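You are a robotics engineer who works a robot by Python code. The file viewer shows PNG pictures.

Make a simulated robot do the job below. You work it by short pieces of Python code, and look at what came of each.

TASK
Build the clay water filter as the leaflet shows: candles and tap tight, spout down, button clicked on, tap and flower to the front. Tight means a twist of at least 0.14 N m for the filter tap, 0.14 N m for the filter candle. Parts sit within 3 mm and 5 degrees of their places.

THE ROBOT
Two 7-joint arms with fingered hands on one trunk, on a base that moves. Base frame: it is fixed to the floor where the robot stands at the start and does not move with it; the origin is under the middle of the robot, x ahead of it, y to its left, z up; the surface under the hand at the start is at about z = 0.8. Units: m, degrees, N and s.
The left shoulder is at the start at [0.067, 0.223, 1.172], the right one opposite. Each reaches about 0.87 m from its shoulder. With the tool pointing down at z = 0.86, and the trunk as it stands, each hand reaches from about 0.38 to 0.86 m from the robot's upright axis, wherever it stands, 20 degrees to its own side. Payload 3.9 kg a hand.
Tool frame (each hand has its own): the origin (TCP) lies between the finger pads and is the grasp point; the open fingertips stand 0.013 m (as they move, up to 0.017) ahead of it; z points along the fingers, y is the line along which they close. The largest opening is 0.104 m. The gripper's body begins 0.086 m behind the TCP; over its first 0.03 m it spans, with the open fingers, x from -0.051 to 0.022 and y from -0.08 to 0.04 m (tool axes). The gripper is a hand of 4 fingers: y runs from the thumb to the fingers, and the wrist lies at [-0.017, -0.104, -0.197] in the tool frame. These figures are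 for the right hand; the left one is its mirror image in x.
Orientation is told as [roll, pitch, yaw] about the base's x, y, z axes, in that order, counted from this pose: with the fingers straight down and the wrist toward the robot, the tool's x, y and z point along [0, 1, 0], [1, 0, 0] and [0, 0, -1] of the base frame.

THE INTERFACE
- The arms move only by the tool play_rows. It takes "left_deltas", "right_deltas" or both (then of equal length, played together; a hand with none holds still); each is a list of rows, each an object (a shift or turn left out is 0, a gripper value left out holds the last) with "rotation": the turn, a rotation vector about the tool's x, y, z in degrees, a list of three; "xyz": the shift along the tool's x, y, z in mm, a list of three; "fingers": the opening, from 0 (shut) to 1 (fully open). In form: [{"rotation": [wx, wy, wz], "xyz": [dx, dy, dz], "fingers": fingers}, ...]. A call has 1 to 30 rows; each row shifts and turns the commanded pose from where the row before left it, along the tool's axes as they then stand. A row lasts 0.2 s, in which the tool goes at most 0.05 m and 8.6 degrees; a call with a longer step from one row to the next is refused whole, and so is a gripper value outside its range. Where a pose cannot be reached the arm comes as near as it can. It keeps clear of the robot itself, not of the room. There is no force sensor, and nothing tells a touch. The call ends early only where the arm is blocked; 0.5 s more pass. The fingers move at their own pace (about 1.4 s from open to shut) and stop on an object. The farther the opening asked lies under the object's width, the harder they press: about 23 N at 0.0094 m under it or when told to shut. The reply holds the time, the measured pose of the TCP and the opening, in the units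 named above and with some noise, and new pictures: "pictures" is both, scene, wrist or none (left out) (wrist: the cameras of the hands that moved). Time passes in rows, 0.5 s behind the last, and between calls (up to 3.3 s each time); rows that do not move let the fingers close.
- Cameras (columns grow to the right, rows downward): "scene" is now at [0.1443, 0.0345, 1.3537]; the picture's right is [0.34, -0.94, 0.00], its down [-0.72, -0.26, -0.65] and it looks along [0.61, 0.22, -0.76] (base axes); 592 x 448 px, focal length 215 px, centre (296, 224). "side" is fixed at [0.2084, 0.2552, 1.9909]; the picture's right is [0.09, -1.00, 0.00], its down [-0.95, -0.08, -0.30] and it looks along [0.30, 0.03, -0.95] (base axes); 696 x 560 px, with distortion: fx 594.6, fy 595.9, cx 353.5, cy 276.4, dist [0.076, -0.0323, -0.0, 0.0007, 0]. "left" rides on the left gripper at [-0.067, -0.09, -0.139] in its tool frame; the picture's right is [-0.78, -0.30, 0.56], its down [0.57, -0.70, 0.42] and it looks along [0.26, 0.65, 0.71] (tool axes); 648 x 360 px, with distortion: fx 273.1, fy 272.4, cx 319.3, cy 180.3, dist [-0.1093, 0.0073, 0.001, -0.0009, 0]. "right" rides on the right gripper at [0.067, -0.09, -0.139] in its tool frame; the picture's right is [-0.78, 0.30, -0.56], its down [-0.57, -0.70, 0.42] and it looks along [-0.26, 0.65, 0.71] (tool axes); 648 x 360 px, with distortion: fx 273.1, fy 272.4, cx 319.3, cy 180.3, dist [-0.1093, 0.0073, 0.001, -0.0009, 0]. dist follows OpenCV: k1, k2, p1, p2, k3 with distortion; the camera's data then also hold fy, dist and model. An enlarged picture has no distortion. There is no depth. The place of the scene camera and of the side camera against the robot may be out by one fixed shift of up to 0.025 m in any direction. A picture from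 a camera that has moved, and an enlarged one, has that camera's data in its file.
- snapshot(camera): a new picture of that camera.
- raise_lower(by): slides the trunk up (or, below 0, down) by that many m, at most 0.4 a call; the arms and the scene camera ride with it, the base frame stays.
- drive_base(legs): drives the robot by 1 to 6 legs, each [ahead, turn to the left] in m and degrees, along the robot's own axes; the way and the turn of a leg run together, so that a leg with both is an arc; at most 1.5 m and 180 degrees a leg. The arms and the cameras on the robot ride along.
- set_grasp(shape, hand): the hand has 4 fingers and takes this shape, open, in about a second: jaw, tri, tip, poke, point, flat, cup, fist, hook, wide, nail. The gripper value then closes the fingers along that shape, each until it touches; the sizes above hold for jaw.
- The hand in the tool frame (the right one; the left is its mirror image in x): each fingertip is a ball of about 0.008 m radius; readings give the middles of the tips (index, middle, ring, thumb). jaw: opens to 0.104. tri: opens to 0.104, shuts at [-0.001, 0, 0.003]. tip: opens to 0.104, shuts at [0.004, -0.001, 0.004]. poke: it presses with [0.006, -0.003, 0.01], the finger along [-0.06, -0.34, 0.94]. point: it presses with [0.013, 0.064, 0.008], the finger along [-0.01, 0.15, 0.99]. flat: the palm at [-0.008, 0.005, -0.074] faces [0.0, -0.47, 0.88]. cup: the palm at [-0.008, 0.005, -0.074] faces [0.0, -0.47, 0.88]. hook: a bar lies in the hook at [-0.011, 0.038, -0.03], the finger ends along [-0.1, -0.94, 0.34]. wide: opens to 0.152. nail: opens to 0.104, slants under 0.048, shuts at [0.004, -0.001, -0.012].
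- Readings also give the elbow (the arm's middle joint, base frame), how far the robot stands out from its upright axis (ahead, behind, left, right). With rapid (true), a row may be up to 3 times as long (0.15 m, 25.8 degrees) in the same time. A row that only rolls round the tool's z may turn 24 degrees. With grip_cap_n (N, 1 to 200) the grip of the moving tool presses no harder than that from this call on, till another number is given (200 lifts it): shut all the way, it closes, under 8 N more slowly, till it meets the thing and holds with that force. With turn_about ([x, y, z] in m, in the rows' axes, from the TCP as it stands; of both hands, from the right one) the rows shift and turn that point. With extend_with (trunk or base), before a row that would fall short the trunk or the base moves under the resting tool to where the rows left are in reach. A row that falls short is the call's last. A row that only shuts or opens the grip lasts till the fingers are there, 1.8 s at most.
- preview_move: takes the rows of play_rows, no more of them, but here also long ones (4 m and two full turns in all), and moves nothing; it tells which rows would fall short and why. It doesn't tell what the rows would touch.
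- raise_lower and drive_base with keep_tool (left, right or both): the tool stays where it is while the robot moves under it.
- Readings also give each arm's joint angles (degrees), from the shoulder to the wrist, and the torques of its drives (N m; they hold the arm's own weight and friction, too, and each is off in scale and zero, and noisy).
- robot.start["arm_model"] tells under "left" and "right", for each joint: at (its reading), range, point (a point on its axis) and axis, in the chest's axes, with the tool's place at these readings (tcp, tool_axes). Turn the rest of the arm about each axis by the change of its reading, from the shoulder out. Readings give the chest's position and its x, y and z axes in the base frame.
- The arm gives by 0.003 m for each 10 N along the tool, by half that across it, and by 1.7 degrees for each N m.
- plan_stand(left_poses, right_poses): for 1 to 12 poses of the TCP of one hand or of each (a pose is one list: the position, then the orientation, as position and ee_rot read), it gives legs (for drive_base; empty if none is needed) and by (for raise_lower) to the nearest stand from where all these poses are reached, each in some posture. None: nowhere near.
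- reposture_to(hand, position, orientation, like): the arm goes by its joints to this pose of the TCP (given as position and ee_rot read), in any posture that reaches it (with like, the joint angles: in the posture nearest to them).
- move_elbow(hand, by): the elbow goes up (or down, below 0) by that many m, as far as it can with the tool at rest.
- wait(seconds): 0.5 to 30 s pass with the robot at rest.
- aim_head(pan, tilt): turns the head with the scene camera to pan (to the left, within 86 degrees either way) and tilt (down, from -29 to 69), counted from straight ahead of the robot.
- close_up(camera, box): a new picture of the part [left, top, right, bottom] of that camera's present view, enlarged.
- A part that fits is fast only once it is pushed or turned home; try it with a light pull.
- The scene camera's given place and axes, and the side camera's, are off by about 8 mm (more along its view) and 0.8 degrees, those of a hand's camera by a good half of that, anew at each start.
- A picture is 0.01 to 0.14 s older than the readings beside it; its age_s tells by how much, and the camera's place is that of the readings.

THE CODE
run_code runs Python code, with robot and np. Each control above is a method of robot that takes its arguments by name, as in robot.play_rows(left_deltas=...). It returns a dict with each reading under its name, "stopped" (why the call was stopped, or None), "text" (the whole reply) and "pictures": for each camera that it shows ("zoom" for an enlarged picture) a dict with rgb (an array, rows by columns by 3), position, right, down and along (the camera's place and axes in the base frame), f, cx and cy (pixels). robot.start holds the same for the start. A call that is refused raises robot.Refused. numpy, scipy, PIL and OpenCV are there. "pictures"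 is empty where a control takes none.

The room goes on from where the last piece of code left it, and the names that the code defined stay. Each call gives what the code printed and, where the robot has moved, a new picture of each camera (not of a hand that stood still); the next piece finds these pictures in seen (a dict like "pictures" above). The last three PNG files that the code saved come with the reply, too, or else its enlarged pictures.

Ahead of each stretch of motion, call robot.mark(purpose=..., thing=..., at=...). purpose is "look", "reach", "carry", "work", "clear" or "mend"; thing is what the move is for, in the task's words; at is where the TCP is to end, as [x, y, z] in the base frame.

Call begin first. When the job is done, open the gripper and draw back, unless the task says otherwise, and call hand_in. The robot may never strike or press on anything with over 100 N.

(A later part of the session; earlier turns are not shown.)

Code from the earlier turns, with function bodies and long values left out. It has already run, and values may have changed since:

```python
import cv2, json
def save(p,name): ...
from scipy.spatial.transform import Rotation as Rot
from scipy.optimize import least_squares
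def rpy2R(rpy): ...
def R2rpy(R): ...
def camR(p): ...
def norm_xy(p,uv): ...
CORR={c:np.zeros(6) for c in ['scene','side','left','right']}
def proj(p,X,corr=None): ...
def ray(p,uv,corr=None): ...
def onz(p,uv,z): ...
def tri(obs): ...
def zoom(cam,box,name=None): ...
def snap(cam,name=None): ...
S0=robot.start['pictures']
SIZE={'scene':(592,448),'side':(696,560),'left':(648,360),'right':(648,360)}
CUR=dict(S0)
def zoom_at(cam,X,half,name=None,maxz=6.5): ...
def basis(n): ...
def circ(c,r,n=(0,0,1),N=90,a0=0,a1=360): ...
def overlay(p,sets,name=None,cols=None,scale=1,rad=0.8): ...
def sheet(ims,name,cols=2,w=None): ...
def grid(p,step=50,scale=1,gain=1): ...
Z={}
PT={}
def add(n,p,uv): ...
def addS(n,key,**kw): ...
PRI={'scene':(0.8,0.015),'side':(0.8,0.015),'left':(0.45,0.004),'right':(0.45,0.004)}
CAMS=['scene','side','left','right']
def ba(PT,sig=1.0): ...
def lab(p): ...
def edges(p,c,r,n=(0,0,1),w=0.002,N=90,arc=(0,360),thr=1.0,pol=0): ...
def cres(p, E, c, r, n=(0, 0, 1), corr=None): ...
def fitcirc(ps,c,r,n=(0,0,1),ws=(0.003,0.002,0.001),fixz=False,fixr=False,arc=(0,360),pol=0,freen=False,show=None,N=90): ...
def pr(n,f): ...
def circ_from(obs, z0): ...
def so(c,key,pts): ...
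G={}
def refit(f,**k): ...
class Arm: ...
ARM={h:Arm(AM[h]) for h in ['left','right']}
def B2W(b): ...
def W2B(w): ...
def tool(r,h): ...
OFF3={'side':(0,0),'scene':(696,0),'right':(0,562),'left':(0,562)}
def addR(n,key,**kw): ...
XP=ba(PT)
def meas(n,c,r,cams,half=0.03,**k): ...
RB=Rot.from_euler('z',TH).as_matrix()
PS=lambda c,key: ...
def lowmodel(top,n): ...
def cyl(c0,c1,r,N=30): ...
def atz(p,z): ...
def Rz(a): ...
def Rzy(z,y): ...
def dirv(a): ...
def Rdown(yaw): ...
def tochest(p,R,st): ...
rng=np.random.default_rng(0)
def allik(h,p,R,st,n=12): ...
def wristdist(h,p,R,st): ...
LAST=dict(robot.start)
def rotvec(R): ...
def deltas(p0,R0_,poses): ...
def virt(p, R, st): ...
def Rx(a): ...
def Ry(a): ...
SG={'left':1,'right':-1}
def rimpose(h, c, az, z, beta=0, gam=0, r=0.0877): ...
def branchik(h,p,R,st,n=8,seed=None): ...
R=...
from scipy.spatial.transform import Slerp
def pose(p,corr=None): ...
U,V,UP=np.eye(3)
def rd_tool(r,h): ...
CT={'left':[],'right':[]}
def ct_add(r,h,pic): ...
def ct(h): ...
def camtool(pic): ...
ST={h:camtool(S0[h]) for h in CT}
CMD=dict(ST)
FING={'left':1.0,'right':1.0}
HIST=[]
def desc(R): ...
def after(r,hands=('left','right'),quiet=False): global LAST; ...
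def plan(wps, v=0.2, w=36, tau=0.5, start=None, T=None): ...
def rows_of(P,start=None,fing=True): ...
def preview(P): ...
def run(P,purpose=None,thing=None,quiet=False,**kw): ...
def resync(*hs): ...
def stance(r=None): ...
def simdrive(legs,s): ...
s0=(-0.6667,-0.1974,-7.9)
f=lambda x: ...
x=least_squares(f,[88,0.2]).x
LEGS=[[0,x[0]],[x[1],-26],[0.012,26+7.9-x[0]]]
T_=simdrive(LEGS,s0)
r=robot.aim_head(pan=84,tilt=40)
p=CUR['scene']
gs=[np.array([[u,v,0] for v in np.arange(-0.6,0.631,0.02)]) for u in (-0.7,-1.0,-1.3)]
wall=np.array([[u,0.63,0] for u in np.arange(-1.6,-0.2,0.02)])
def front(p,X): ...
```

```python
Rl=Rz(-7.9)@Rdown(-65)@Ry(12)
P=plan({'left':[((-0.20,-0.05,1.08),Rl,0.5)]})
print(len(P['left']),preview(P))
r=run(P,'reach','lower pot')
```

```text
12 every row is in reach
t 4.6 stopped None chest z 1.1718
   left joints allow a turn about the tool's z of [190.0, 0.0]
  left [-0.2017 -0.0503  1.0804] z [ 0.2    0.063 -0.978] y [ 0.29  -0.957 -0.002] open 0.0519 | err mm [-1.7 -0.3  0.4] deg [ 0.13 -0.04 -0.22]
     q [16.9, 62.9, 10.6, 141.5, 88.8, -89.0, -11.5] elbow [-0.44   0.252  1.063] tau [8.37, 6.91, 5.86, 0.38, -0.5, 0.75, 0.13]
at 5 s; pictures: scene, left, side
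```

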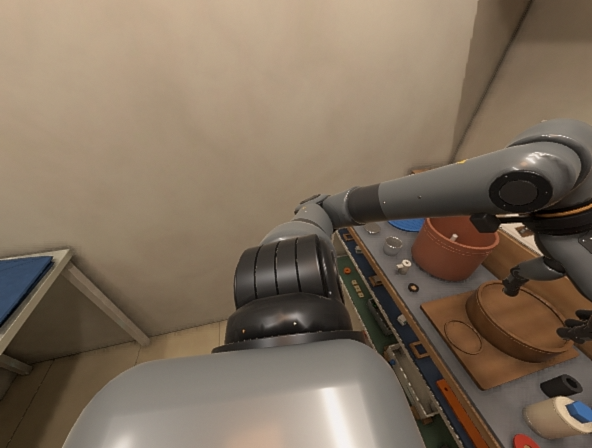

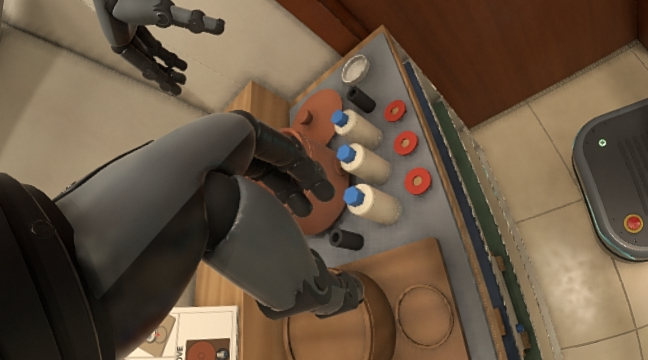

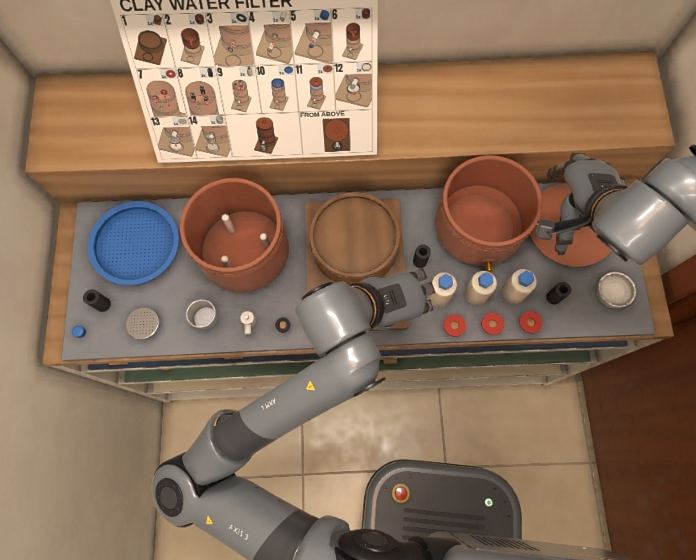

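```python
CK={'scene':'scene','side':'side','left':'left','right':'right'}
def pose(p,corr=None):
    c=(corr or CORR)[p.get('ck',p['cam'])]
    if '_R' not in p: p['_R']=RB.T@camR(p); p['_t']=W2B(p['position'])
    R=p['_R']; return R@cv2.Rodrigues(np.array(c[:3]))[0], p['_t']+R@c[3:6]
def zoom(cam,box,name=None):
    r=robot.close_up(camera=cam,box=[int(round(b)) for b in box]); p=r['pictures']['zoom']; p['cam']=cam; p['ck']=CK[cam]
    if name: save(p,name)
    return p
def snap(cam,name=None):
    r=robot.snapshot(camera=cam); p=r['pictures'][cam]; p['cam']=cam; p['ck']=CK[cam]
    if name: save(p,name)
    return p
def visible(cam,X,m=10):
    p=CUR[cam]; R,t=pose(p); Y=(np.asarray(X)-t)@R
    if Y[2]<0.03 or np.hypot(Y[0],Y[1])/Y[2]>1.75: return False
    uv=proj(p,X)[0]; W,H=SIZE[cam]; return m<uv[0]<W-m and m<uv[1]<H-m
# more landmarks from the side camera, the stored start pictures
def lm(n,c,r,ps,ws=(0.0015,0.001,0.0007)):
    G[n]=fitcirc(ps,c,r,ws=ws); pr(n,G[n])
zs=lambda c,h=0.035: zoom_at('side',c,h)
lm('w2_o',XP['w2'],0.0218,[zs(XP['w2'])]+[Z[c,'w'] for c in ['scene','left','right']])
lm('w3_o',XP['w3'],0.0218,[zs(XP['w3'])]+[Z[c,'w'] for c in ['scene','right']])
lm('sl2_o',XP['sl2'],0.0149,[zs(XP['sl2'])]+[Z[c,'rr'] for c in ['scene','right']])
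lm('sl3_o',XP['sl3'],0.0149,[zs(XP['sl3'])]+[Z[c,'ll'] for c in ['scene','left']])
lm('grid_o',XP['grid'],0.030,[zs(XP['grid'],0.04)]+[Z[c,'ll'] for c in ['scene','left']])
o=lambda c,key,pts:(Z[c,key],np.array(pts,float)-OFF3[c])
c,r_=circ_from([o('side','rr',[(405,390),(550,403),(470,331),(482,464)]),o('scene','rr',[(1031,315),(1186,360),(1090,277),(1140,398)])],0.83); print(c,r_)
lm('tray_o',c,r_,[zs(c,0.045)]+[Z[c_,'rr'] for c_ in ['scene','right']])
OBS=[(n,p,E) for n in ['stand_o','ring_o','low_o','up_o','w1_o','w2_o','w3_o','sl1_o','sl1_i','sl2_o','sl3_o','seal_o','grid_o','tray_o'] for p,E in G[n]['E'] if len(E)>10]
def collect(cam,names,show=None,ws=(0.003,0.0015,0.001),store=True):
    ims=[]
    for n in names:
        g=G[n]
        if not visible(cam,g['c']): print(n,'not in view'); continue
        p=zoom_at(cam,g['c'],g['r']*1.15+0.005); R,t=pose(p); c=g['c'].copy(); d=(c-t)/np.linalg.norm(c-t); a,b,_=basis(d)
        for w in ws:
            E=edges(p,c,g['r'],g['n'],min(w,g['r']*0.22))
            if len(E)<10: break
            s=least_squares(lambda x: cres(p,E,c+x[0]*a+x[1]*b,g['r'],g['n']),[0,0],loss='cauchy',f_scale=0.3,x_scale=0.001); c=c+s.x[0]*a+s.x[1]*b
        if len(E)<10: print(n,'no edges'); continue
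        res=np.abs(cres(p,E,c,g['r'],g['n'])); good=res<0.5
        print(cam,n,'shift mm',((c-g['c'])*1000).round(1),'inliers',good.sum())
        if store and good.sum()>=35: OBS.append((n,p,E[good]))
        ims.append(overlay(p,[circ(g['c'],g['r'],g['n'],40),E[good]]))
    if show and ims: sheet(ims,show,cols=3 if len(ims)>4 else 2,w=1400)
collect('left',['ring_o','w1_o','w2_o','w3_o','sl1_o','sl2_o','tray_o','stand_o'],'a.png')
```

```text
w2_o c [-0.1772 -0.2643  0.8251] r 0.0218 med 0.11 [90, 90, 72, 90] 
w3_o c [-0.1772 -0.3392  0.8252] r 0.0218 med 0.07 [90, 90, 90] 
sl2_o c [-0.126  -0.3942  0.8721] r 0.0150 med 0.11 [87, 78, 86] 
sl3_o c [-0.1009  0.5059  0.8738] r 0.0149 med 0.13 [87, 86, 86] 
grid_o c [-0.1452  0.4236  0.8267] r 0.0314 med 0.18 [90, 89, 75] 
[-0.1178 -0.5156  0.8266] 0.03558393296357815
tray_o c [-0.119  -0.5149  0.8283] r 0.0358 med 0.08 [90, 90, 47] 
left ring_o shift mm [-0.9  1.2 -0.4] inliers 90
left w1_o shift mm [-1.   0.7 -0.8] inliers 90
left w2_o shift mm [-1.3  0.3 -0.7] inliers 90
left w3_o shift mm [-1.6  0.1 -0.6] inliers 90
left sl1_o shift mm [-0.5  0.7 -0.7] inliers 82
left sl2_o shift mm [-1.7 -0.5 -0.4] inliers 85
left tray_o shift mm [-2.  -0.7 -0.1] inliers 90
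left stand_o shift mm [-0.5  0.9 -0.5] inliers 30
at 5 s; pictures: a.png
```

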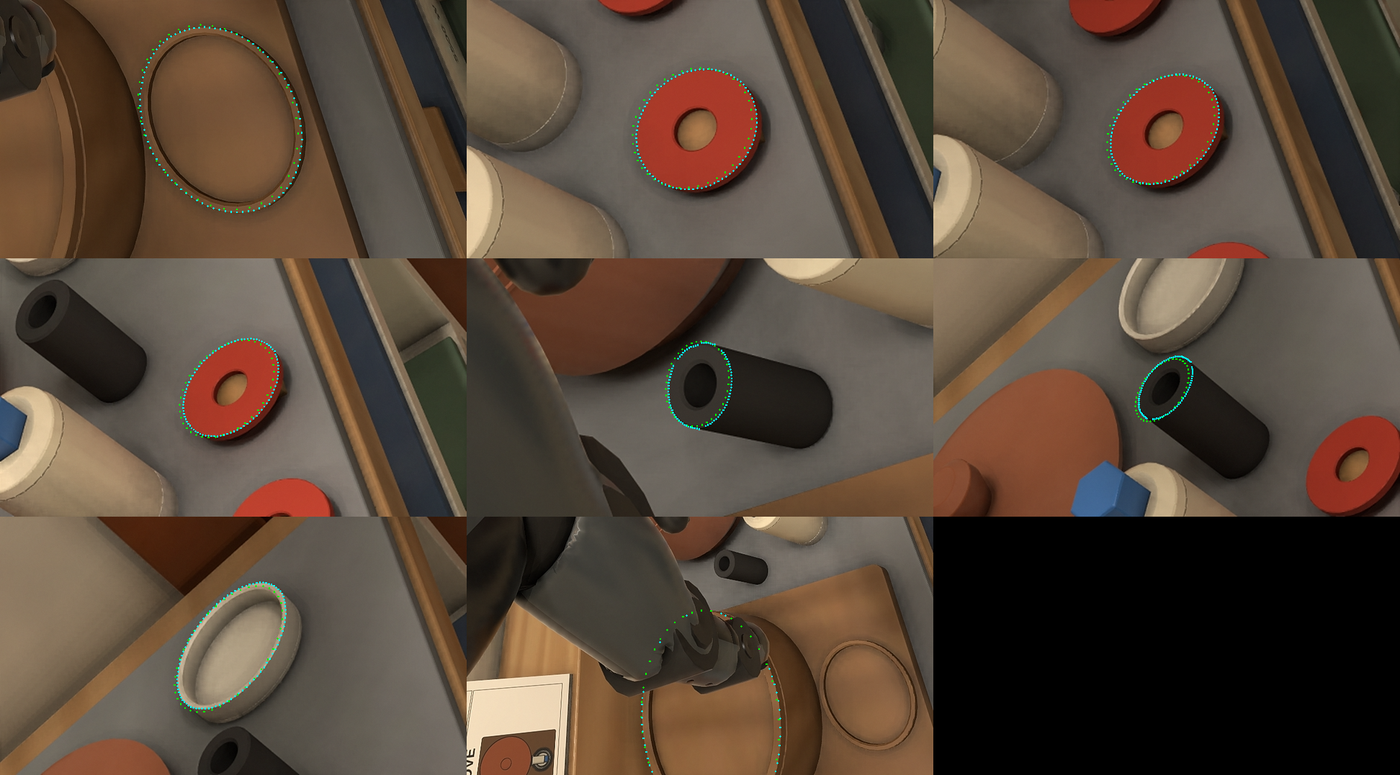

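```python
Tl=tochest(*ST['left'],stance())
robot.mark(purpose='reach',thing='lower pot',at=[float(x) for x in B2W(Tl[0]+[-0.585,0,1.1718])])
r=robot.drive_base(legs=[[float(a),float(b)] for a,b in LEGS]); print(r['stopped'],r['robot x, y, heading'],stance(r))
r=robot.aim_head(pan=0,tilt=50)
CK['scene']='scene1'; CORR['scene1']=CORR['scene'].copy()
after(r); resync(); print(stance())
```

```text
None [0.0528, 0.2033, 7.9] (np.float64(-0.5866315506074857), np.float64(-0.0030519949452115893), 0.0, 0.0004999999999999449)
t 14.8 stopped None chest z 1.1723
  left [-0.144   0.2104  1.0805] z [ 0.188  0.088 -0.978] y [ 0.42  -0.908 -0.001] open 0.0520 | err mm [ 56.  260.4   0.5] deg [0.04 0.03 7.74]
     q [16.9, 62.9, 10.7, 141.3, 88.9, -89.0, -11.6] elbow [-0.423  0.478  1.063] tau [8.75, 7.48, 5.61, 0.38, -0.5, 0.66, 0.17]
  right [ 0.0124 -0.0238  1.1504] z [-0.    -0.002 -1.   ] y [ 1.     0.001 -0.   ] open 0.1037 | err mm [ 90.8 279.3  -0.2] deg [-0.03  0.07  7.82]
     q [92.2, 50.0, -57.2, 87.1, -110.6, 88.9, -125.5] elbow [-0.238 -0.338  1.26 ] tau [19.17, 4.22, 8.68, -0.03, -0.08, -0.62, -0.01]
(np.float64(-0.5866315506074857), np.float64(-0.0030519949452115893), 0.0, 0.0004999999999999449)
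at 15 s; pictures: scene, right, left, side
```

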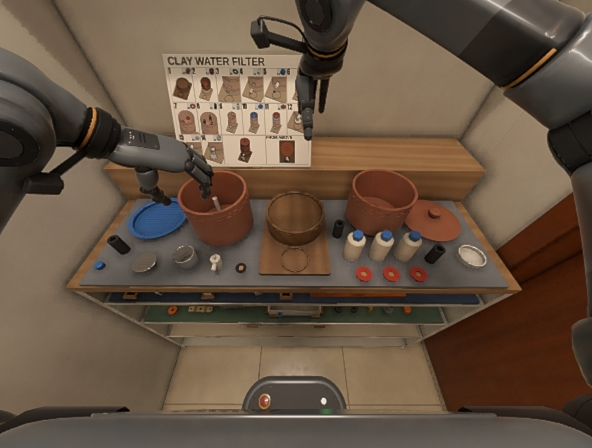

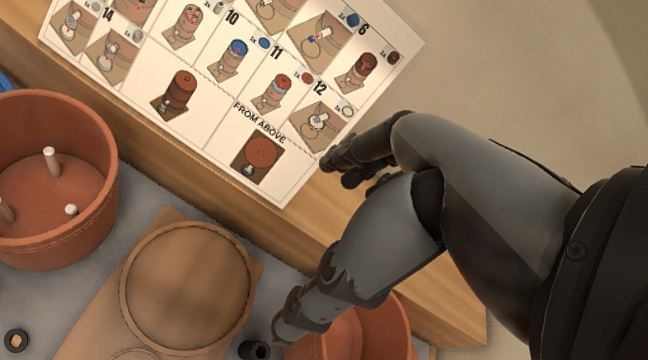

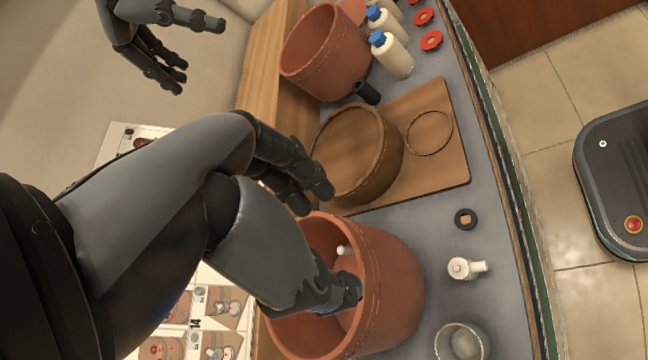

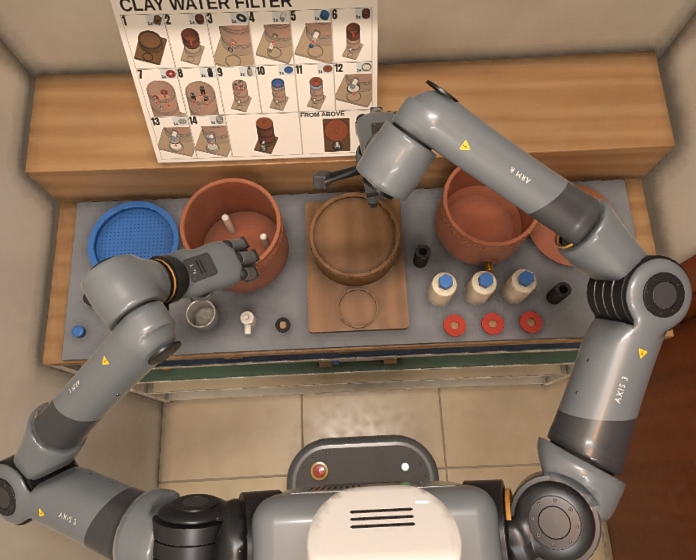

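```python
collect('left',['ring_o','stand_o','seal_o','low_o','w1_o','w2_o','up_o'],'a.png')
collect('right',['stand_o','up_o','seal_o','sl1_o'])
collect('scene',['ring_o','stand_o','seal_o','low_o','up_o','w1_o','w2_o','w3_o','sl1_o','sl2_o','sl3_o','grid_o','tray_o'],'b.png',ws=(0.005,0.003,0.0015,0.001))
sheet([zoom('right',[40,0,200,90]),zoom('right',[140,0,300,90]),zoom('right',[270,0,430,100]),zoom('right',[215,90,375,200])],'c.png')
```

```text
left ring_o shift mm [-0.1  1.2 -0.8] inliers 86
left stand_o shift mm [-0.2  0.6 -0.7] inliers 64
left seal_o shift mm [ 0.2  2.4 -0.6] inliers 65
left low_o shift mm [-0.6 -0.2 -0.2] inliers 37
left w1_o shift mm [-0.9  0.4 -0.6] inliers 88
left w2_o shift mm [-1.   0.2 -0.5] inliers 89
left up_o shift mm [ 0.1  1.7 -0.1] inliers 65
right stand_o shift mm [ 2.4 -0.7  0.5] inliers 81
right up_o shift mm [ 1.8 -0.4  0.2] inliers 51
right seal_o shift mm [ 2.1 -1.  -0.6] inliers 65
sl1_o not in view
scene ring_o shift mm [ 0.2 -1.1  0.1] inliers 87
scene stand_o shift mm [ 0.2 -1.   0.2] inliers 85
scene seal_o shift mm [ 0.5 -0.8  0. ] inliers 66
scene low_o shift mm [-0.1 -1.   0.5] inliers 88
scene up_o shift mm [ 0.5 -0.9  0. ] inliers 81
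scene w1_o shift mm [ 0.2 -1.   0.4] inliers 90
scene w2_o shift mm [ 0.2 -1.   0.5] inliers 90
scene w3_o shift mm [ 0.  -0.8  0.5] inliers 90
scene sl1_o shift mm [ 0.1 -1.   0.4] inliers 84
scene sl2_o shift mm [-0.2 -0.8  0.6] inliers 85
scene sl3_o shift mm [ 0.6 -0.6 -0.1] inliers 85
scene grid_o shift mm [ 0.4 -0.6 -0.2] inliers 90
scene tray_o shift mm [-0.1 -0.6  0.5] inliers 90
at 15 s; pictures: a.png, b.png, c.png
```

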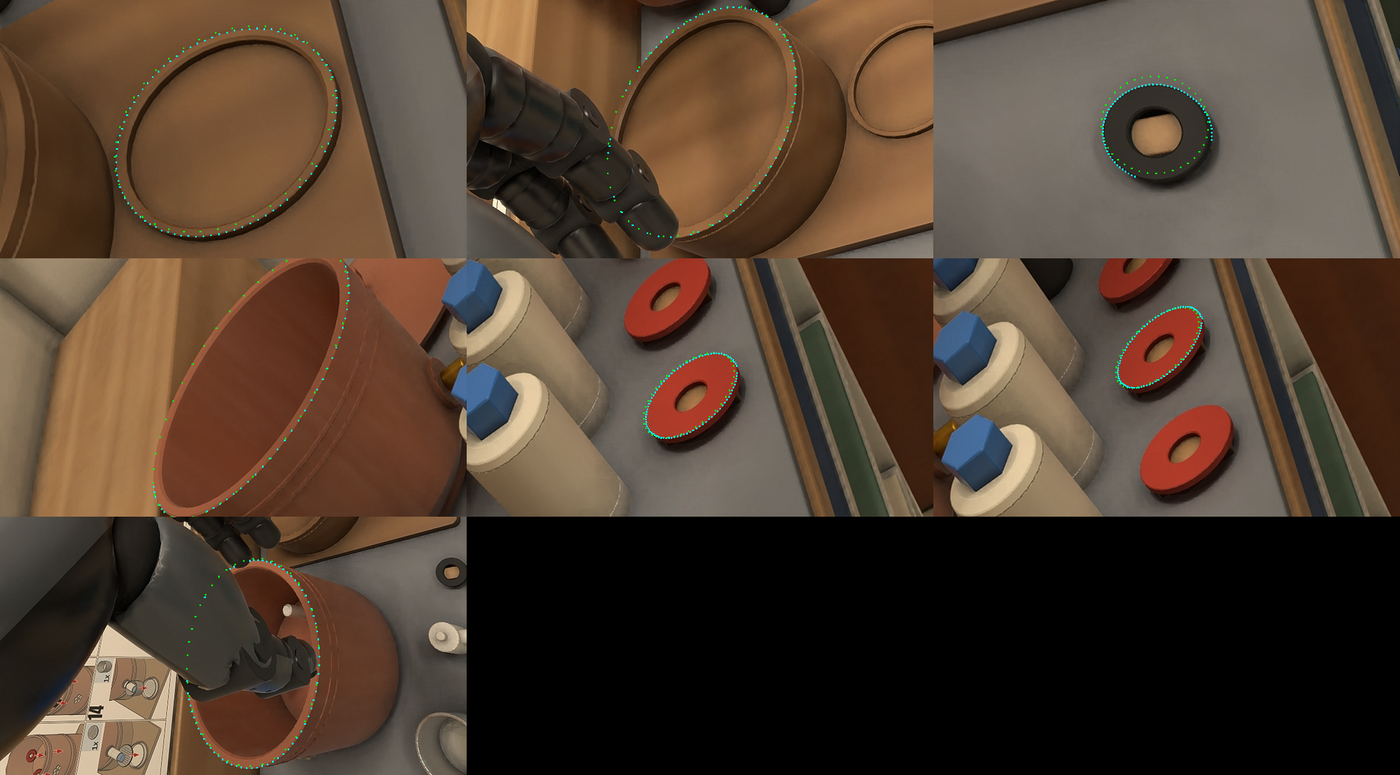

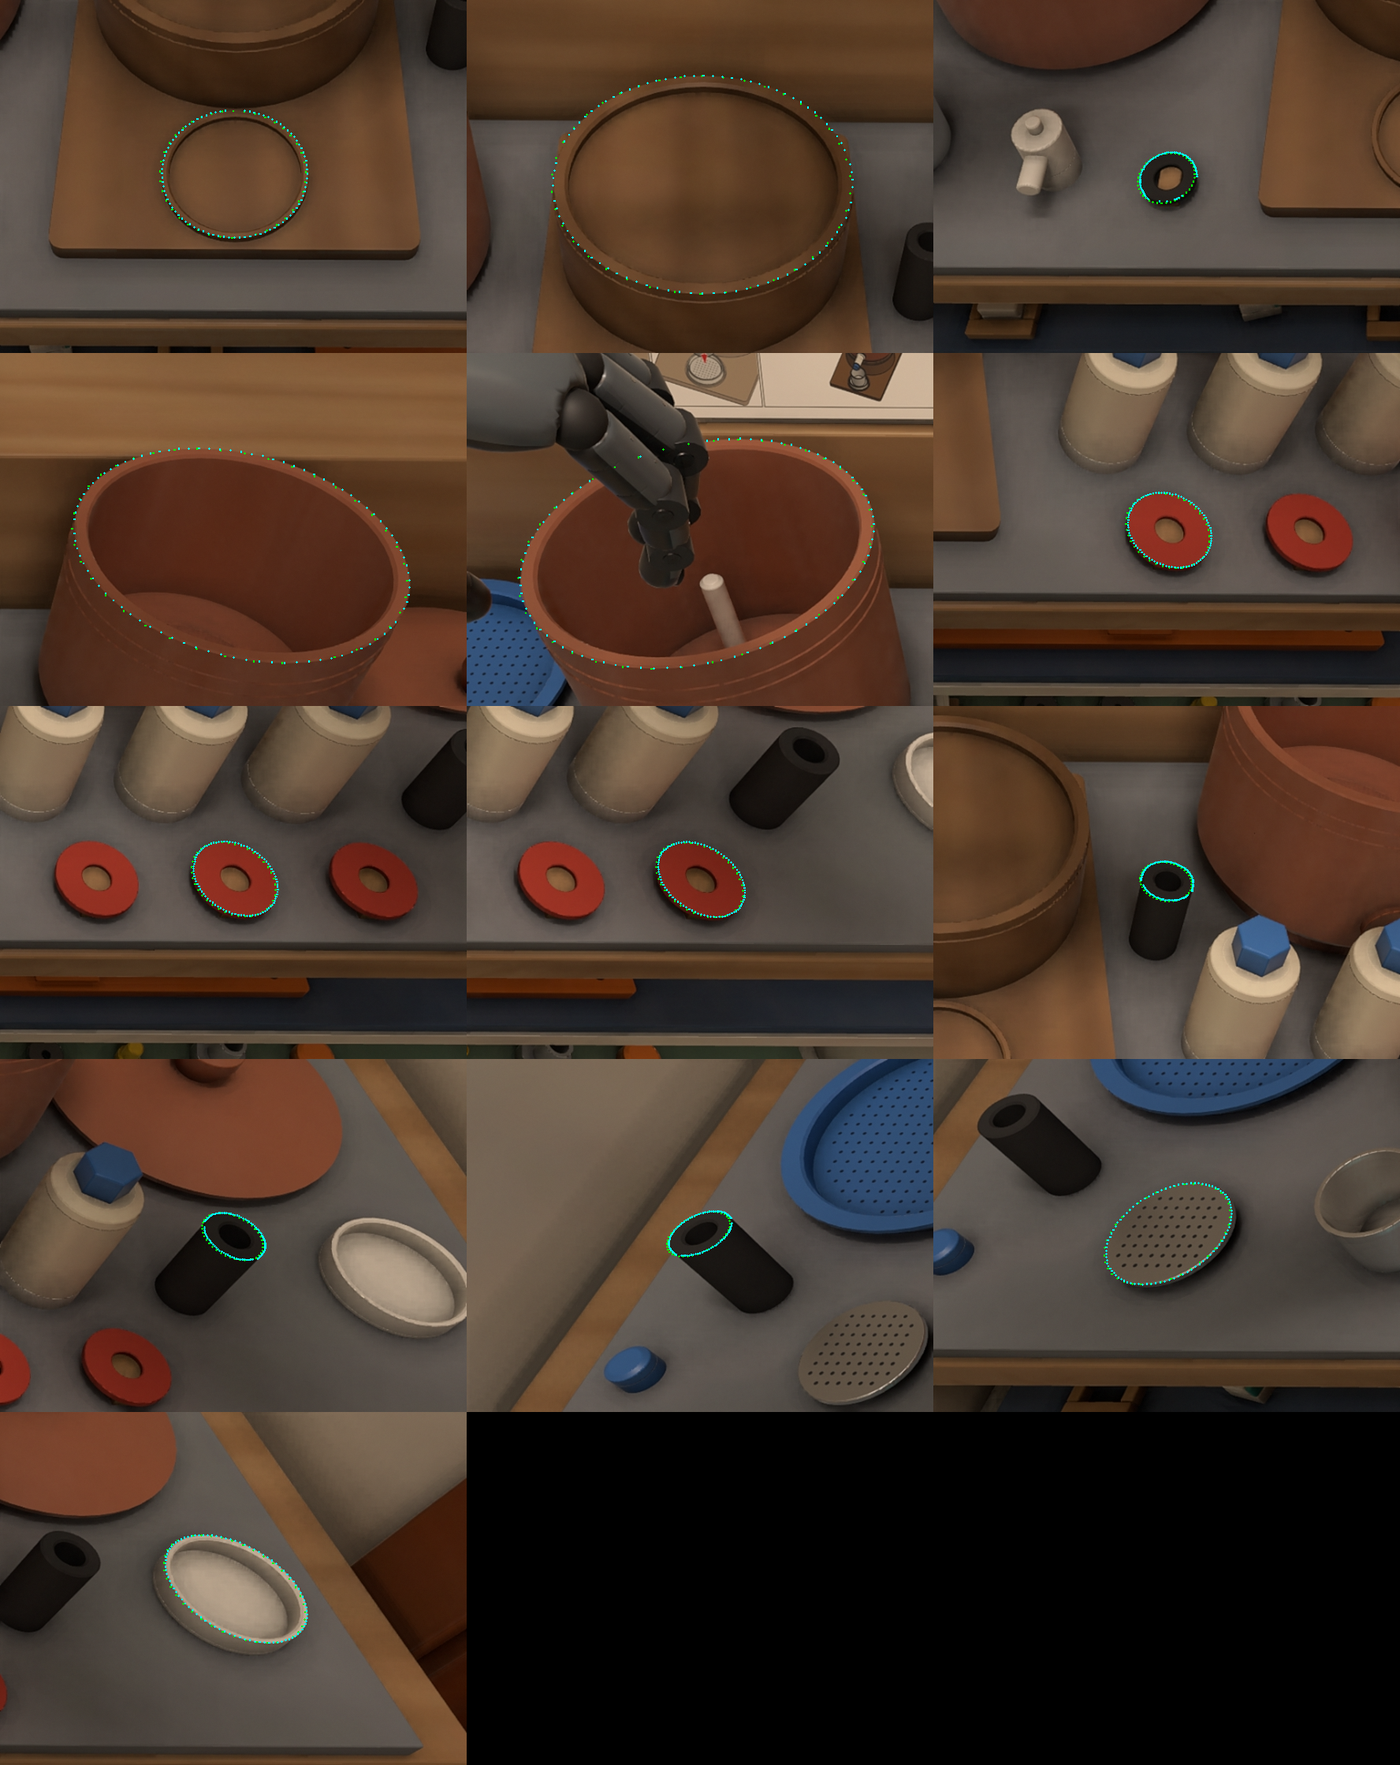

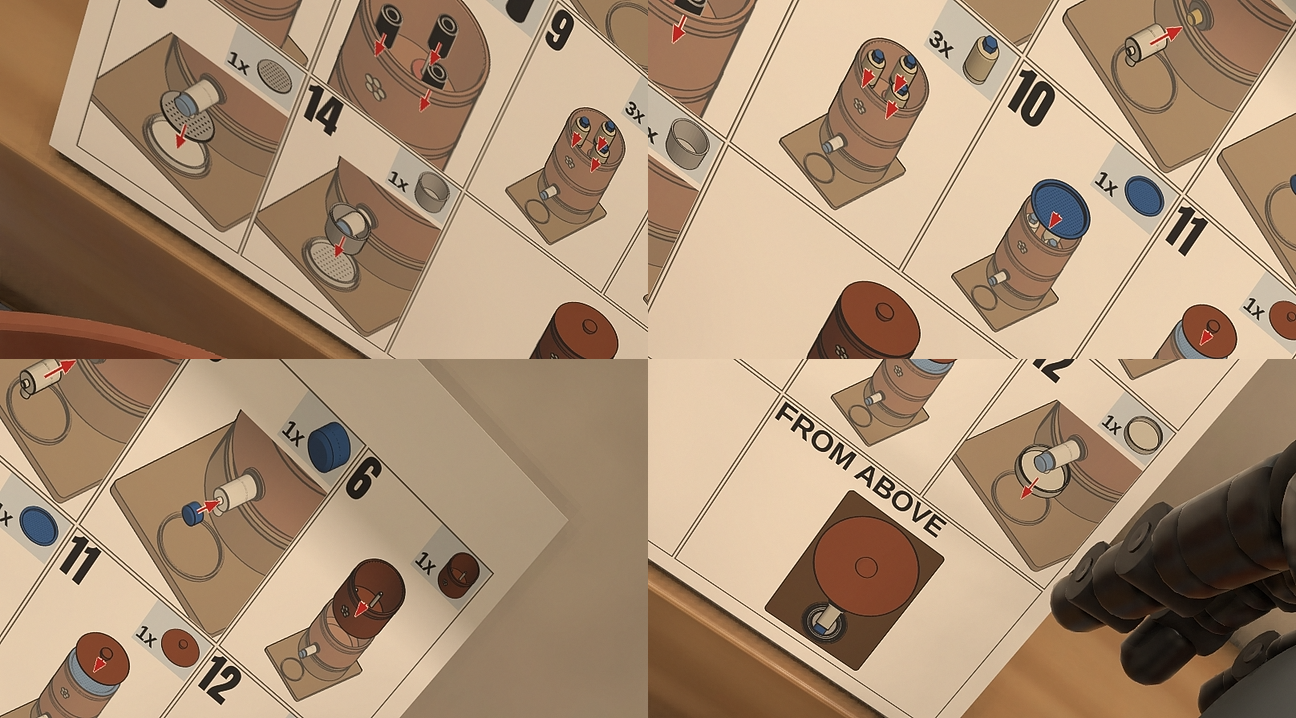

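```python
from scipy.sparse import lil_matrix
def bigba(fixG=(),verbose=True,usePT=True):
    cks=sorted({p.get('ck',p['cam']) for _,p,_ in OBS}); gs=sorted({n for n,_,_ in OBS}); pts=[n for n in PT if len(PT[n])>1] if usePT else []
    x0=np.r_[np.concatenate([CORR[c] for c in cks]),np.concatenate([np.r_[G[n]['c'],G[n]['r']] for n in gs]),np.array([XP[n] for n in pts]).ravel()]
    ic={c:6*i for i,c in enumerate(cks)}; ig={n:6*len(cks)+4*i for i,n in enumerate(gs)}; ip={n:6*len(cks)+4*len(gs)+3*i for i,n in enumerate(pts)}
    O=[(n,p,E[::max(1,len(E)//30)]) for n,p,E in OBS]
    def f(x,struct=False):
        corr={c:x[i:i+6] for c,i in ic.items()}; r=[]; S=[]
        for n,p,E in O:
            i=ig[n]; r.append(cres(p,E,x[i:i+3],x[i+3],G[n]['n'],corr)/0.25*0.5); S.append([(i,4),(ic[p.get('ck',p['cam'])],6)])
        for n in pts:
            for p,uv in PT[n]:
                i=ip[n]; r.append((proj(p,x[i:i+3],corr)[0]-uv)/1.5); S.append([(i,3),(ic[p.get('ck',p['cam'])],6)])
        for c in cks:
            pri=PRI[c.rstrip('0123456789')]; r.append(np.r_[corr[c][:3]/np.radians(pri[0]/1.7),corr[c][3:]/(pri[1]/1.7)]*0.5); S.append([(ic[c],6)])
        if struct: return r,S
        return np.concatenate(r)
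    r,S=f(x0,True); M=lil_matrix((sum(map(len,r)),len(x0))); k=0
    for a,s in zip(r,S):
        for i,m in s: M[k:k+len(a),i:i+m]=1
        k+=len(a)
    x=x0.copy()
    from scipy.optimize._numdiff import approx_derivative, group_columns
    grp=group_columns(M)
    for it in range(12):
        r=f(x); J=approx_derivative(f,x,method='2-point',abs_step=1e-7,f0=r,sparsity=(M,grp)).toarray(); w=1/(1+(r/0.6)**2); w[-6*len(cks):]=1
        H=J.T@(J*w[:,None]); dx=-np.linalg.solve(H+1e-3*np.eye(len(x)),J.T@(w*r)); x+=dx
        if np.abs(dx).max()<1e-5: break
    sd=np.sqrt(np.diag(np.linalg.inv(H+1e-3*np.eye(len(x)))))
    for c in cks: CORR[c]=x[ic[c]:ic[c]+6]; print(c,np.degrees(CORR[c][:3]).round(2),(CORR[c][3:]*1000).round(1),'sd',(sd[ic[c]+3:ic[c]+6]*1000).round(1))
    for n in gs:
        i=ig[n]; d=x[i:i+3]-G[n]['c']; G[n]['c']=x[i:i+3].copy(); G[n]['r']=x[i+3]
        if verbose: print(n,G[n]['c'],'r %.4f'%G[n]['r'],'moved',(d*1000).round(1))
    for n in pts: XP[n]=x[ip[n]:ip[n]+3].copy()
    print('median',np.median(np.abs(f(x)))*0.5,'mm; iters',it)
bigba()
for n in ['stem','btn','spout','pegA','knob','c1','c2','c3','matFL']: print(n,XP[n])
st=stance()
pR,RR=rimpose('right',G['low_o']['c'],270,1.05,15,0)
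o=branchik('right',pR,RR,st); print(o[0],np.degrees(o[1]).round())
q0=np.radians(LAST['right_joint angles']); 
a=ARM['right']; q1,e=a.ik(*tochest(pR,RR,st),np.radians([65,60,-50,85,105,-80,-70])); print(np.degrees(q1).round(),e)
for s in np.linspace(0,1,11):
    p,R,Pj,_=a.fk(q0+(q1-q0)*s); o=np.array([st[0],st[1],1.1718]); print((p+o).round(3),(Pj[3]+o).round(3),(Pj[5]+o).round(3))
```

```text
left [0.15 0.09 0.04] [-3.9  1.2  3. ] sd [1.8 0.8 2.5]
right [-0.25  0.42  0.28] [-2.2  1.1 -2.8] sd [1.3 1.2 2.7]
scene [-0.04  0.4  -0.23] [ -0.7   7.  -15.5] sd [0.7 1.8 2.5]
scene1 [-0.05  0.42 -0.23] [ -1.7   7.1 -15.7] sd [0.5 1.7 2.6]
side [-0.33 -0.03  0.06] [ 3.9  3.9 13.1] sd [1.1 1.6 2.9]
grid_o [-0.1421  0.4264  0.8236] r 0.0316 moved [ 3.1  2.7 -3.1]
low_o [ 0.0299 -0.2583  0.9524] r 0.0917 moved [-0.8  0.3  0. ]
ring_o [-0.1338  0.0011  0.8298] r 0.0405 moved [ 0.7  1.  -1. ]
seal_o [-0.1601  0.1509  0.8242] r 0.0151 moved [ 1.8  1.6 -2.1]
sl1_i [-0.0378 -0.1325  0.872 ] r 0.0077 moved [-0.1  0.6 -0.3]
sl1_o [-0.0378 -0.1325  0.8722] r 0.0149 moved [-0.   0.6 -0.3]
sl2_o [-0.1281 -0.3928  0.8732] r 0.0149 moved [-2.1  1.4  1.1]
sl3_o [-0.0973  0.5087  0.8708] r 0.0150 moved [ 3.7  2.8 -3. ]
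stand_o [0.001  0.0005 0.8868] r 0.0885 moved [ 1.   0.5 -1. ]
tray_o [-0.1216 -0.5134  0.8295] r 0.0358 moved [-2.6  1.5  1.3]
up_o [0.0019 0.2282 0.9633] r 0.0917 moved [ 2.5  1.2 -1.8]
w1_o [-0.1778 -0.1882  0.8253] r 0.0219 moved [-0.5  1.3  0.2]
w2_o [-0.1783 -0.2629  0.8256] r 0.0218 moved [-1.   1.3  0.5]
w3_o [-0.1788 -0.3376  0.8261] r 0.0218 moved [-1.6  1.5  0.9]
median 0.0958598105005457 mm; iters 11
stem [-0.1492  0.2163  0.8616]
btn [-0.1511  0.5483  0.824 ]
spout [-0.1787  0.2156  0.8464]
pegA [0.0455 0.2528 0.8942]
knob [ 0.0179 -0.4475  0.8652]
c1 [-0.1145 -0.1634  0.9188]
c2 [-0.1145 -0.2382  0.9186]
c3 [-0.1145 -0.3134  0.9173]
matFL [-0.2033  0.5805  0.8106]
36.24026940456342 [ 60.  79. -43.  83. 122. -79. -77.]
[ 57.  77. -38.  83. 119. -80. -76.] 0.0001911772010162507
[ 0.01  -0.028  1.15 ] [-0.24  -0.342  1.257] [-0.094 -0.045  1.346]
[-0.026  0.043  1.183] [-0.246 -0.358  1.246] [-0.089 -0.077  1.361]
[-0.043  0.079  1.272] [-0.254 -0.374  1.235] [-0.078 -0.116  1.375]
[-0.019  0.058  1.383] [-0.263 -0.39   1.225] [-0.062 -0.161  1.386]
[ 0.045 -0.022  1.468] [-0.273 -0.405  1.216] [-0.043 -0.211  1.388]
[ 0.128 -0.142  1.49 ] [-0.284 -0.418  1.208] [-0.025 -0.263  1.38 ]
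[ 0.197 -0.265  1.435] [-0.296 -0.431  1.201] [-0.009 -0.314  1.363]
[ 0.225 -0.356  1.323] [-0.309 -0.443  1.196] [ 0.002 -0.36   1.337]
[ 0.2   -0.394  1.195] [-0.323 -0.455  1.192] [ 0.006 -0.4    1.306]
[ 0.128 -0.383  1.094] [-0.337 -0.465  1.189] [ 0.004 -0.43   1.273]
[ 0.03  -0.346  1.049] [-0.352 -0.474  1.188] [-0.005 -0.45   1.244]
at 15 s; pictures: none, as the robot has not moved
```

```python
def repost(h,p,R,like,purpose,thing):
    robot.mark(purpose=purpose,thing=thing,at=[float(x) for x in B2W(p)])
    r=robot.reposture_to(hand=h,position=[float(x) for x in B2W(p)],orientation=[float(x) for x in R2rpy(RB@R)],like=[float(x) for x in like])
    CMD[h]=(np.array(p,float),R); after(r,[h]); return r
LOW=G['low_o']['c'].copy()
pR,RR=rimpose('right',LOW,271.5,1.045,15,0)
try:
    r=repost('right',pR,RR,[55,65,-40,85,105,-78,-68],'reach','lower pot')
except robot.Refused as e: print('refused',e)
```

```text
t 20.1 stopped None chest z 1.1702
  right [ 0.0326 -0.3476  1.0446] z [ 0.261  0.007 -0.965] y [-0.03   1.    -0.001] open 0.1038 | err mm [ 0.3 -1.6 -0.4] deg [-0.07 -0.12  0.2 ]
     q [52.4, 72.4, -29.2, 81.3, 113.6, -85.5, -76.5] elbow [-0.341 -0.465  1.162] tau [17.45, 8.74, 8.21, 2.12, -0.23, 0.18, 0.11]
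at 20 s; pictures: scene, right, side
```

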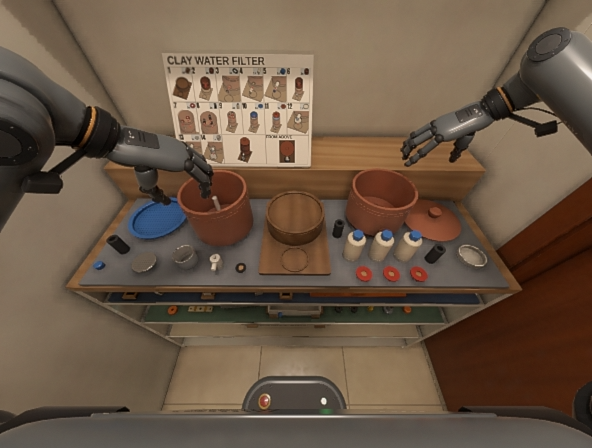

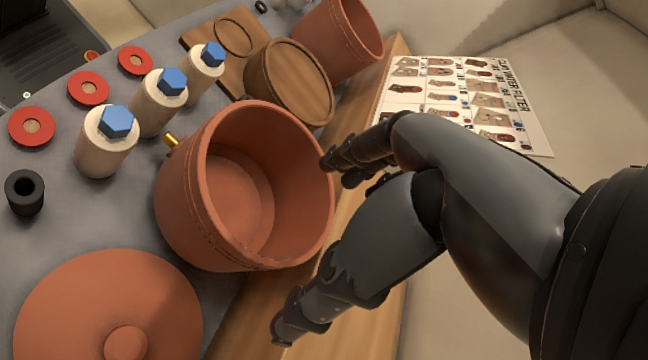

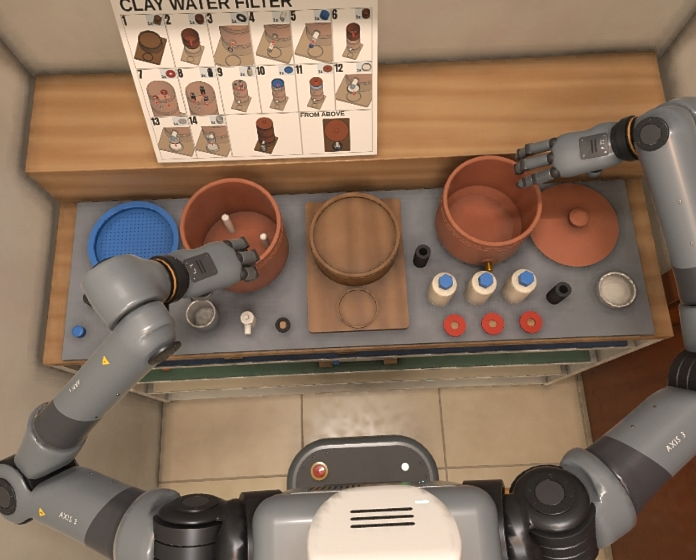

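```python
collect('right',['ring_o','stand_o','low_o','w1_o','w2_o','w3_o','sl2_o','up_o'],'a.png',ws=(0.004,0.002,0.001))
import inspect
EQZ=[('sl1_o','sl2_o'),('sl1_o','sl3_o'),('w1_o','w2_o'),('w1_o','w3_o'),('sl1_o','sl1_i')]
def bigba(verbose=True,usePT=True):
    from scipy.optimize._numdiff import approx_derivative, group_columns
    cks=sorted({p.get('ck',p['cam']) for _,p,_ in OBS}); gs=sorted({n for n,_,_ in OBS}); pts=[n for n in PT if len(PT[n])>1] if usePT else []
    x0=np.r_[np.concatenate([CORR[c] for c in cks]),np.concatenate([np.r_[G[n]['c'],G[n]['r']] for n in gs]),np.array([XP[n] for n in pts]).ravel()]
    ic={c:6*i for i,c in enumerate(cks)}; ig={n:6*len(cks)+4*i for i,n in enumerate(gs)}; ip={n:6*len(cks)+4*len(gs)+3*i for i,n in enumerate(pts)}
    O=[(n,p,E[::max(1,len(E)//30)]) for n,p,E in OBS]
    def f(x,struct=False):
        corr={c:x[i:i+6] for c,i in ic.items()}; r=[]; S=[]
        for n,p,E in O:
            i=ig[n]; r.append(cres(p,E,x[i:i+3],x[i+3],G[n]['n'],corr)/0.25*0.5); S.append([(i,4),(ic[p.get('ck',p['cam'])],6)])
        for n in pts:
            for p,uv in PT[n]:
                i=ip[n]; r.append((proj(p,x[i:i+3],corr)[0]-uv)/1.5); S.append([(i,3),(ic[p.get('ck',p['cam'])],6)])
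        for a,b in EQZ: r.append([(x[ig[a]+2]-x[ig[b]+2])/0.0001]); S.append([(ig[a]+2,1),(ig[b]+2,1)])
        for c in cks:
            pri=PRI[c.rstrip('0123456789')]; r.append(np.r_[corr[c][:3]/np.radians(pri[0]/1.7),corr[c][3:]/(pri[1]/1.7)]*0.5); S.append([(ic[c],6)])
        if struct: return r,S
        return np.concatenate(r)
    r,S=f(x0,True); M=lil_matrix((sum(map(len,r)),len(x0))); k=0
    for a,s in zip(r,S):
        for i,m in s: M[k:k+len(a),i:i+m]=1
        k+=len(a)
    x=x0.copy(); grp=group_columns(M)
    for it in range(25):
        r=f(x); J=approx_derivative(f,x,method='2-point',abs_step=1e-7,f0=r,sparsity=(M,grp)).toarray(); w=1/(1+(r/(0.6 if it>1 else 3))**2); w[-6*len(cks)-len(EQZ):]=1
        H=J.T@(J*w[:,None]); dx=-np.linalg.solve(H+1e-3*np.eye(len(x)),J.T@(w*r)); x+=dx
        if np.abs(dx).max()<1e-5: break
    sd=np.sqrt(np.diag(np.linalg.inv(H+1e-3*np.eye(len(x)))))
    for c in cks: CORR[c]=x[ic[c]:ic[c]+6]; print(c,np.degrees(CORR[c][:3]).round(2),(CORR[c][3:]*1000).round(1),'sd',(sd[ic[c]+3:ic[c]+6]*1000).round(1))
    for n in gs:
        i=ig[n]; d=x[i:i+3]-G[n]['c']; G[n]['c']=x[i:i+3].copy(); G[n]['r']=x[i+3]
        if verbose: print(n,G[n]['c'],'r %.4f'%G[n]['r'],'moved',(d*1000).round(1))
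    for n in pts: XP[n]=x[ip[n]:ip[n]+3].copy()
    print('median',np.median(np.abs(f(x)))*0.5,'mm; iters',it)
bigba()
LOW=G['low_o']['c'].copy()
def lowmodel(top,az,n=UP):
    d=dirv(az); d=d-n*(d@n); d/=np.linalg.norm(d); s=top-n*0.093
    return [circ(s+d*0.094,0.017,d,40),np.vstack([circ(s+d*0.094,0.007,d,20),circ(s+d*0.110,0.007,d,20)]),circ(top-n*0.127,0.0917,n,N=180),circ(top-n*0.140,0.080,n,N=180),circ(top,0.0917,n,N=120)]
ps=[zoom_at('right',LOW+[-0.1,0,-0.093],0.02),zoom_at('right',LOW+[0,-0.06,-0.1],0.07),zoom_at('side',LOW+[-0.1,0,-0.093],0.02),zoom_at('left',LOW+[-0.03,0.05,-0.1],0.07)]
sheet([overlay(p,lowmodel(LOW,181.5)) for p in ps],'b.png')
```

```text
right ring_o shift mm [-0.9 -2.6 -3.2] inliers 44
right stand_o shift mm [ 3.3 -1.3 -1.3] inliers 46
right low_o shift mm [ 3.1 -2.9 -1.1] inliers 54
right w1_o shift mm [ 2.5 -2.6 -2.8] inliers 84
right w2_o shift mm [-0.8 -2.4 -1. ] inliers 21
right w3_o shift mm [-0.2 -1.6 -0.5] inliers 28
right sl2_o shift mm [-0.6  2.1  0.5] inliers 17
right up_o shift mm [-0.6  0.7  2.3] inliers 23
left [-0.13  0.11 -0.01] [-5.  -0.5  3. ] sd [0.4 0.3 0.6]
right [-0.09  0.25  0.13] [ 0.1 -0.1 -1.8] sd [0.5 0.3 0.6]
scene [-0.09  0.25 -0.3 ] [  1.6   5.9 -17. ] sd [0.4 0.6 0.7]
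scene1 [-0.07  0.25 -0.31] [ -0.1   6.1 -16.6] sd [0.3 0.6 0.7]
side [-0.42 -0.07 -0.12] [4.6 0.9 9.7] sd [1.  1.5 0.9]
grid_o [-0.1426  0.4275  0.8239] r 0.0317 moved [-0.5  1.1  0.4]
low_o [ 0.0328 -0.2589  0.9517] r 0.0921 moved [ 2.9 -0.6 -0.8]
ring_o [-0.1328  0.0011  0.8293] r 0.0407 moved [ 1.  -0.  -0.5]
seal_o [-0.1597  0.1513  0.8241] r 0.0152 moved [ 0.3  0.4 -0. ]
sl1_i [-0.0359 -0.1327  0.8711] r 0.0078 moved [ 2.  -0.2 -0.8]
sl1_o [-0.0358 -0.1327  0.8712] r 0.0150 moved [ 2.  -0.2 -1. ]
sl2_o [-0.1252 -0.3949  0.8712] r 0.0150 moved [ 2.9 -2.1 -1.9]
sl3_o [-0.0978  0.5103  0.8712] r 0.0150 moved [-0.6  1.5  0.4]
stand_o [0.0027 0.0009 0.8861] r 0.0888 moved [ 1.7  0.4 -0.7]
tray_o [-0.1182 -0.5164  0.827 ] r 0.0360 moved [ 3.4 -2.9 -2.6]
up_o [0.0026 0.2291 0.9636] r 0.0921 moved [0.7 0.9 0.3]
w1_o [-0.1762 -0.1892  0.8242] r 0.0219 moved [ 1.6 -1.  -1.2]
w2_o [-0.1763 -0.2643  0.8242] r 0.0219 moved [ 1.9 -1.4 -1.4]
w3_o [-0.1766 -0.3395  0.8242] r 0.0219 moved [ 2.3 -1.8 -1.9]
median 0.10453157353195265 mm; iters 24
at 20 s; pictures: a.png, b.png
```

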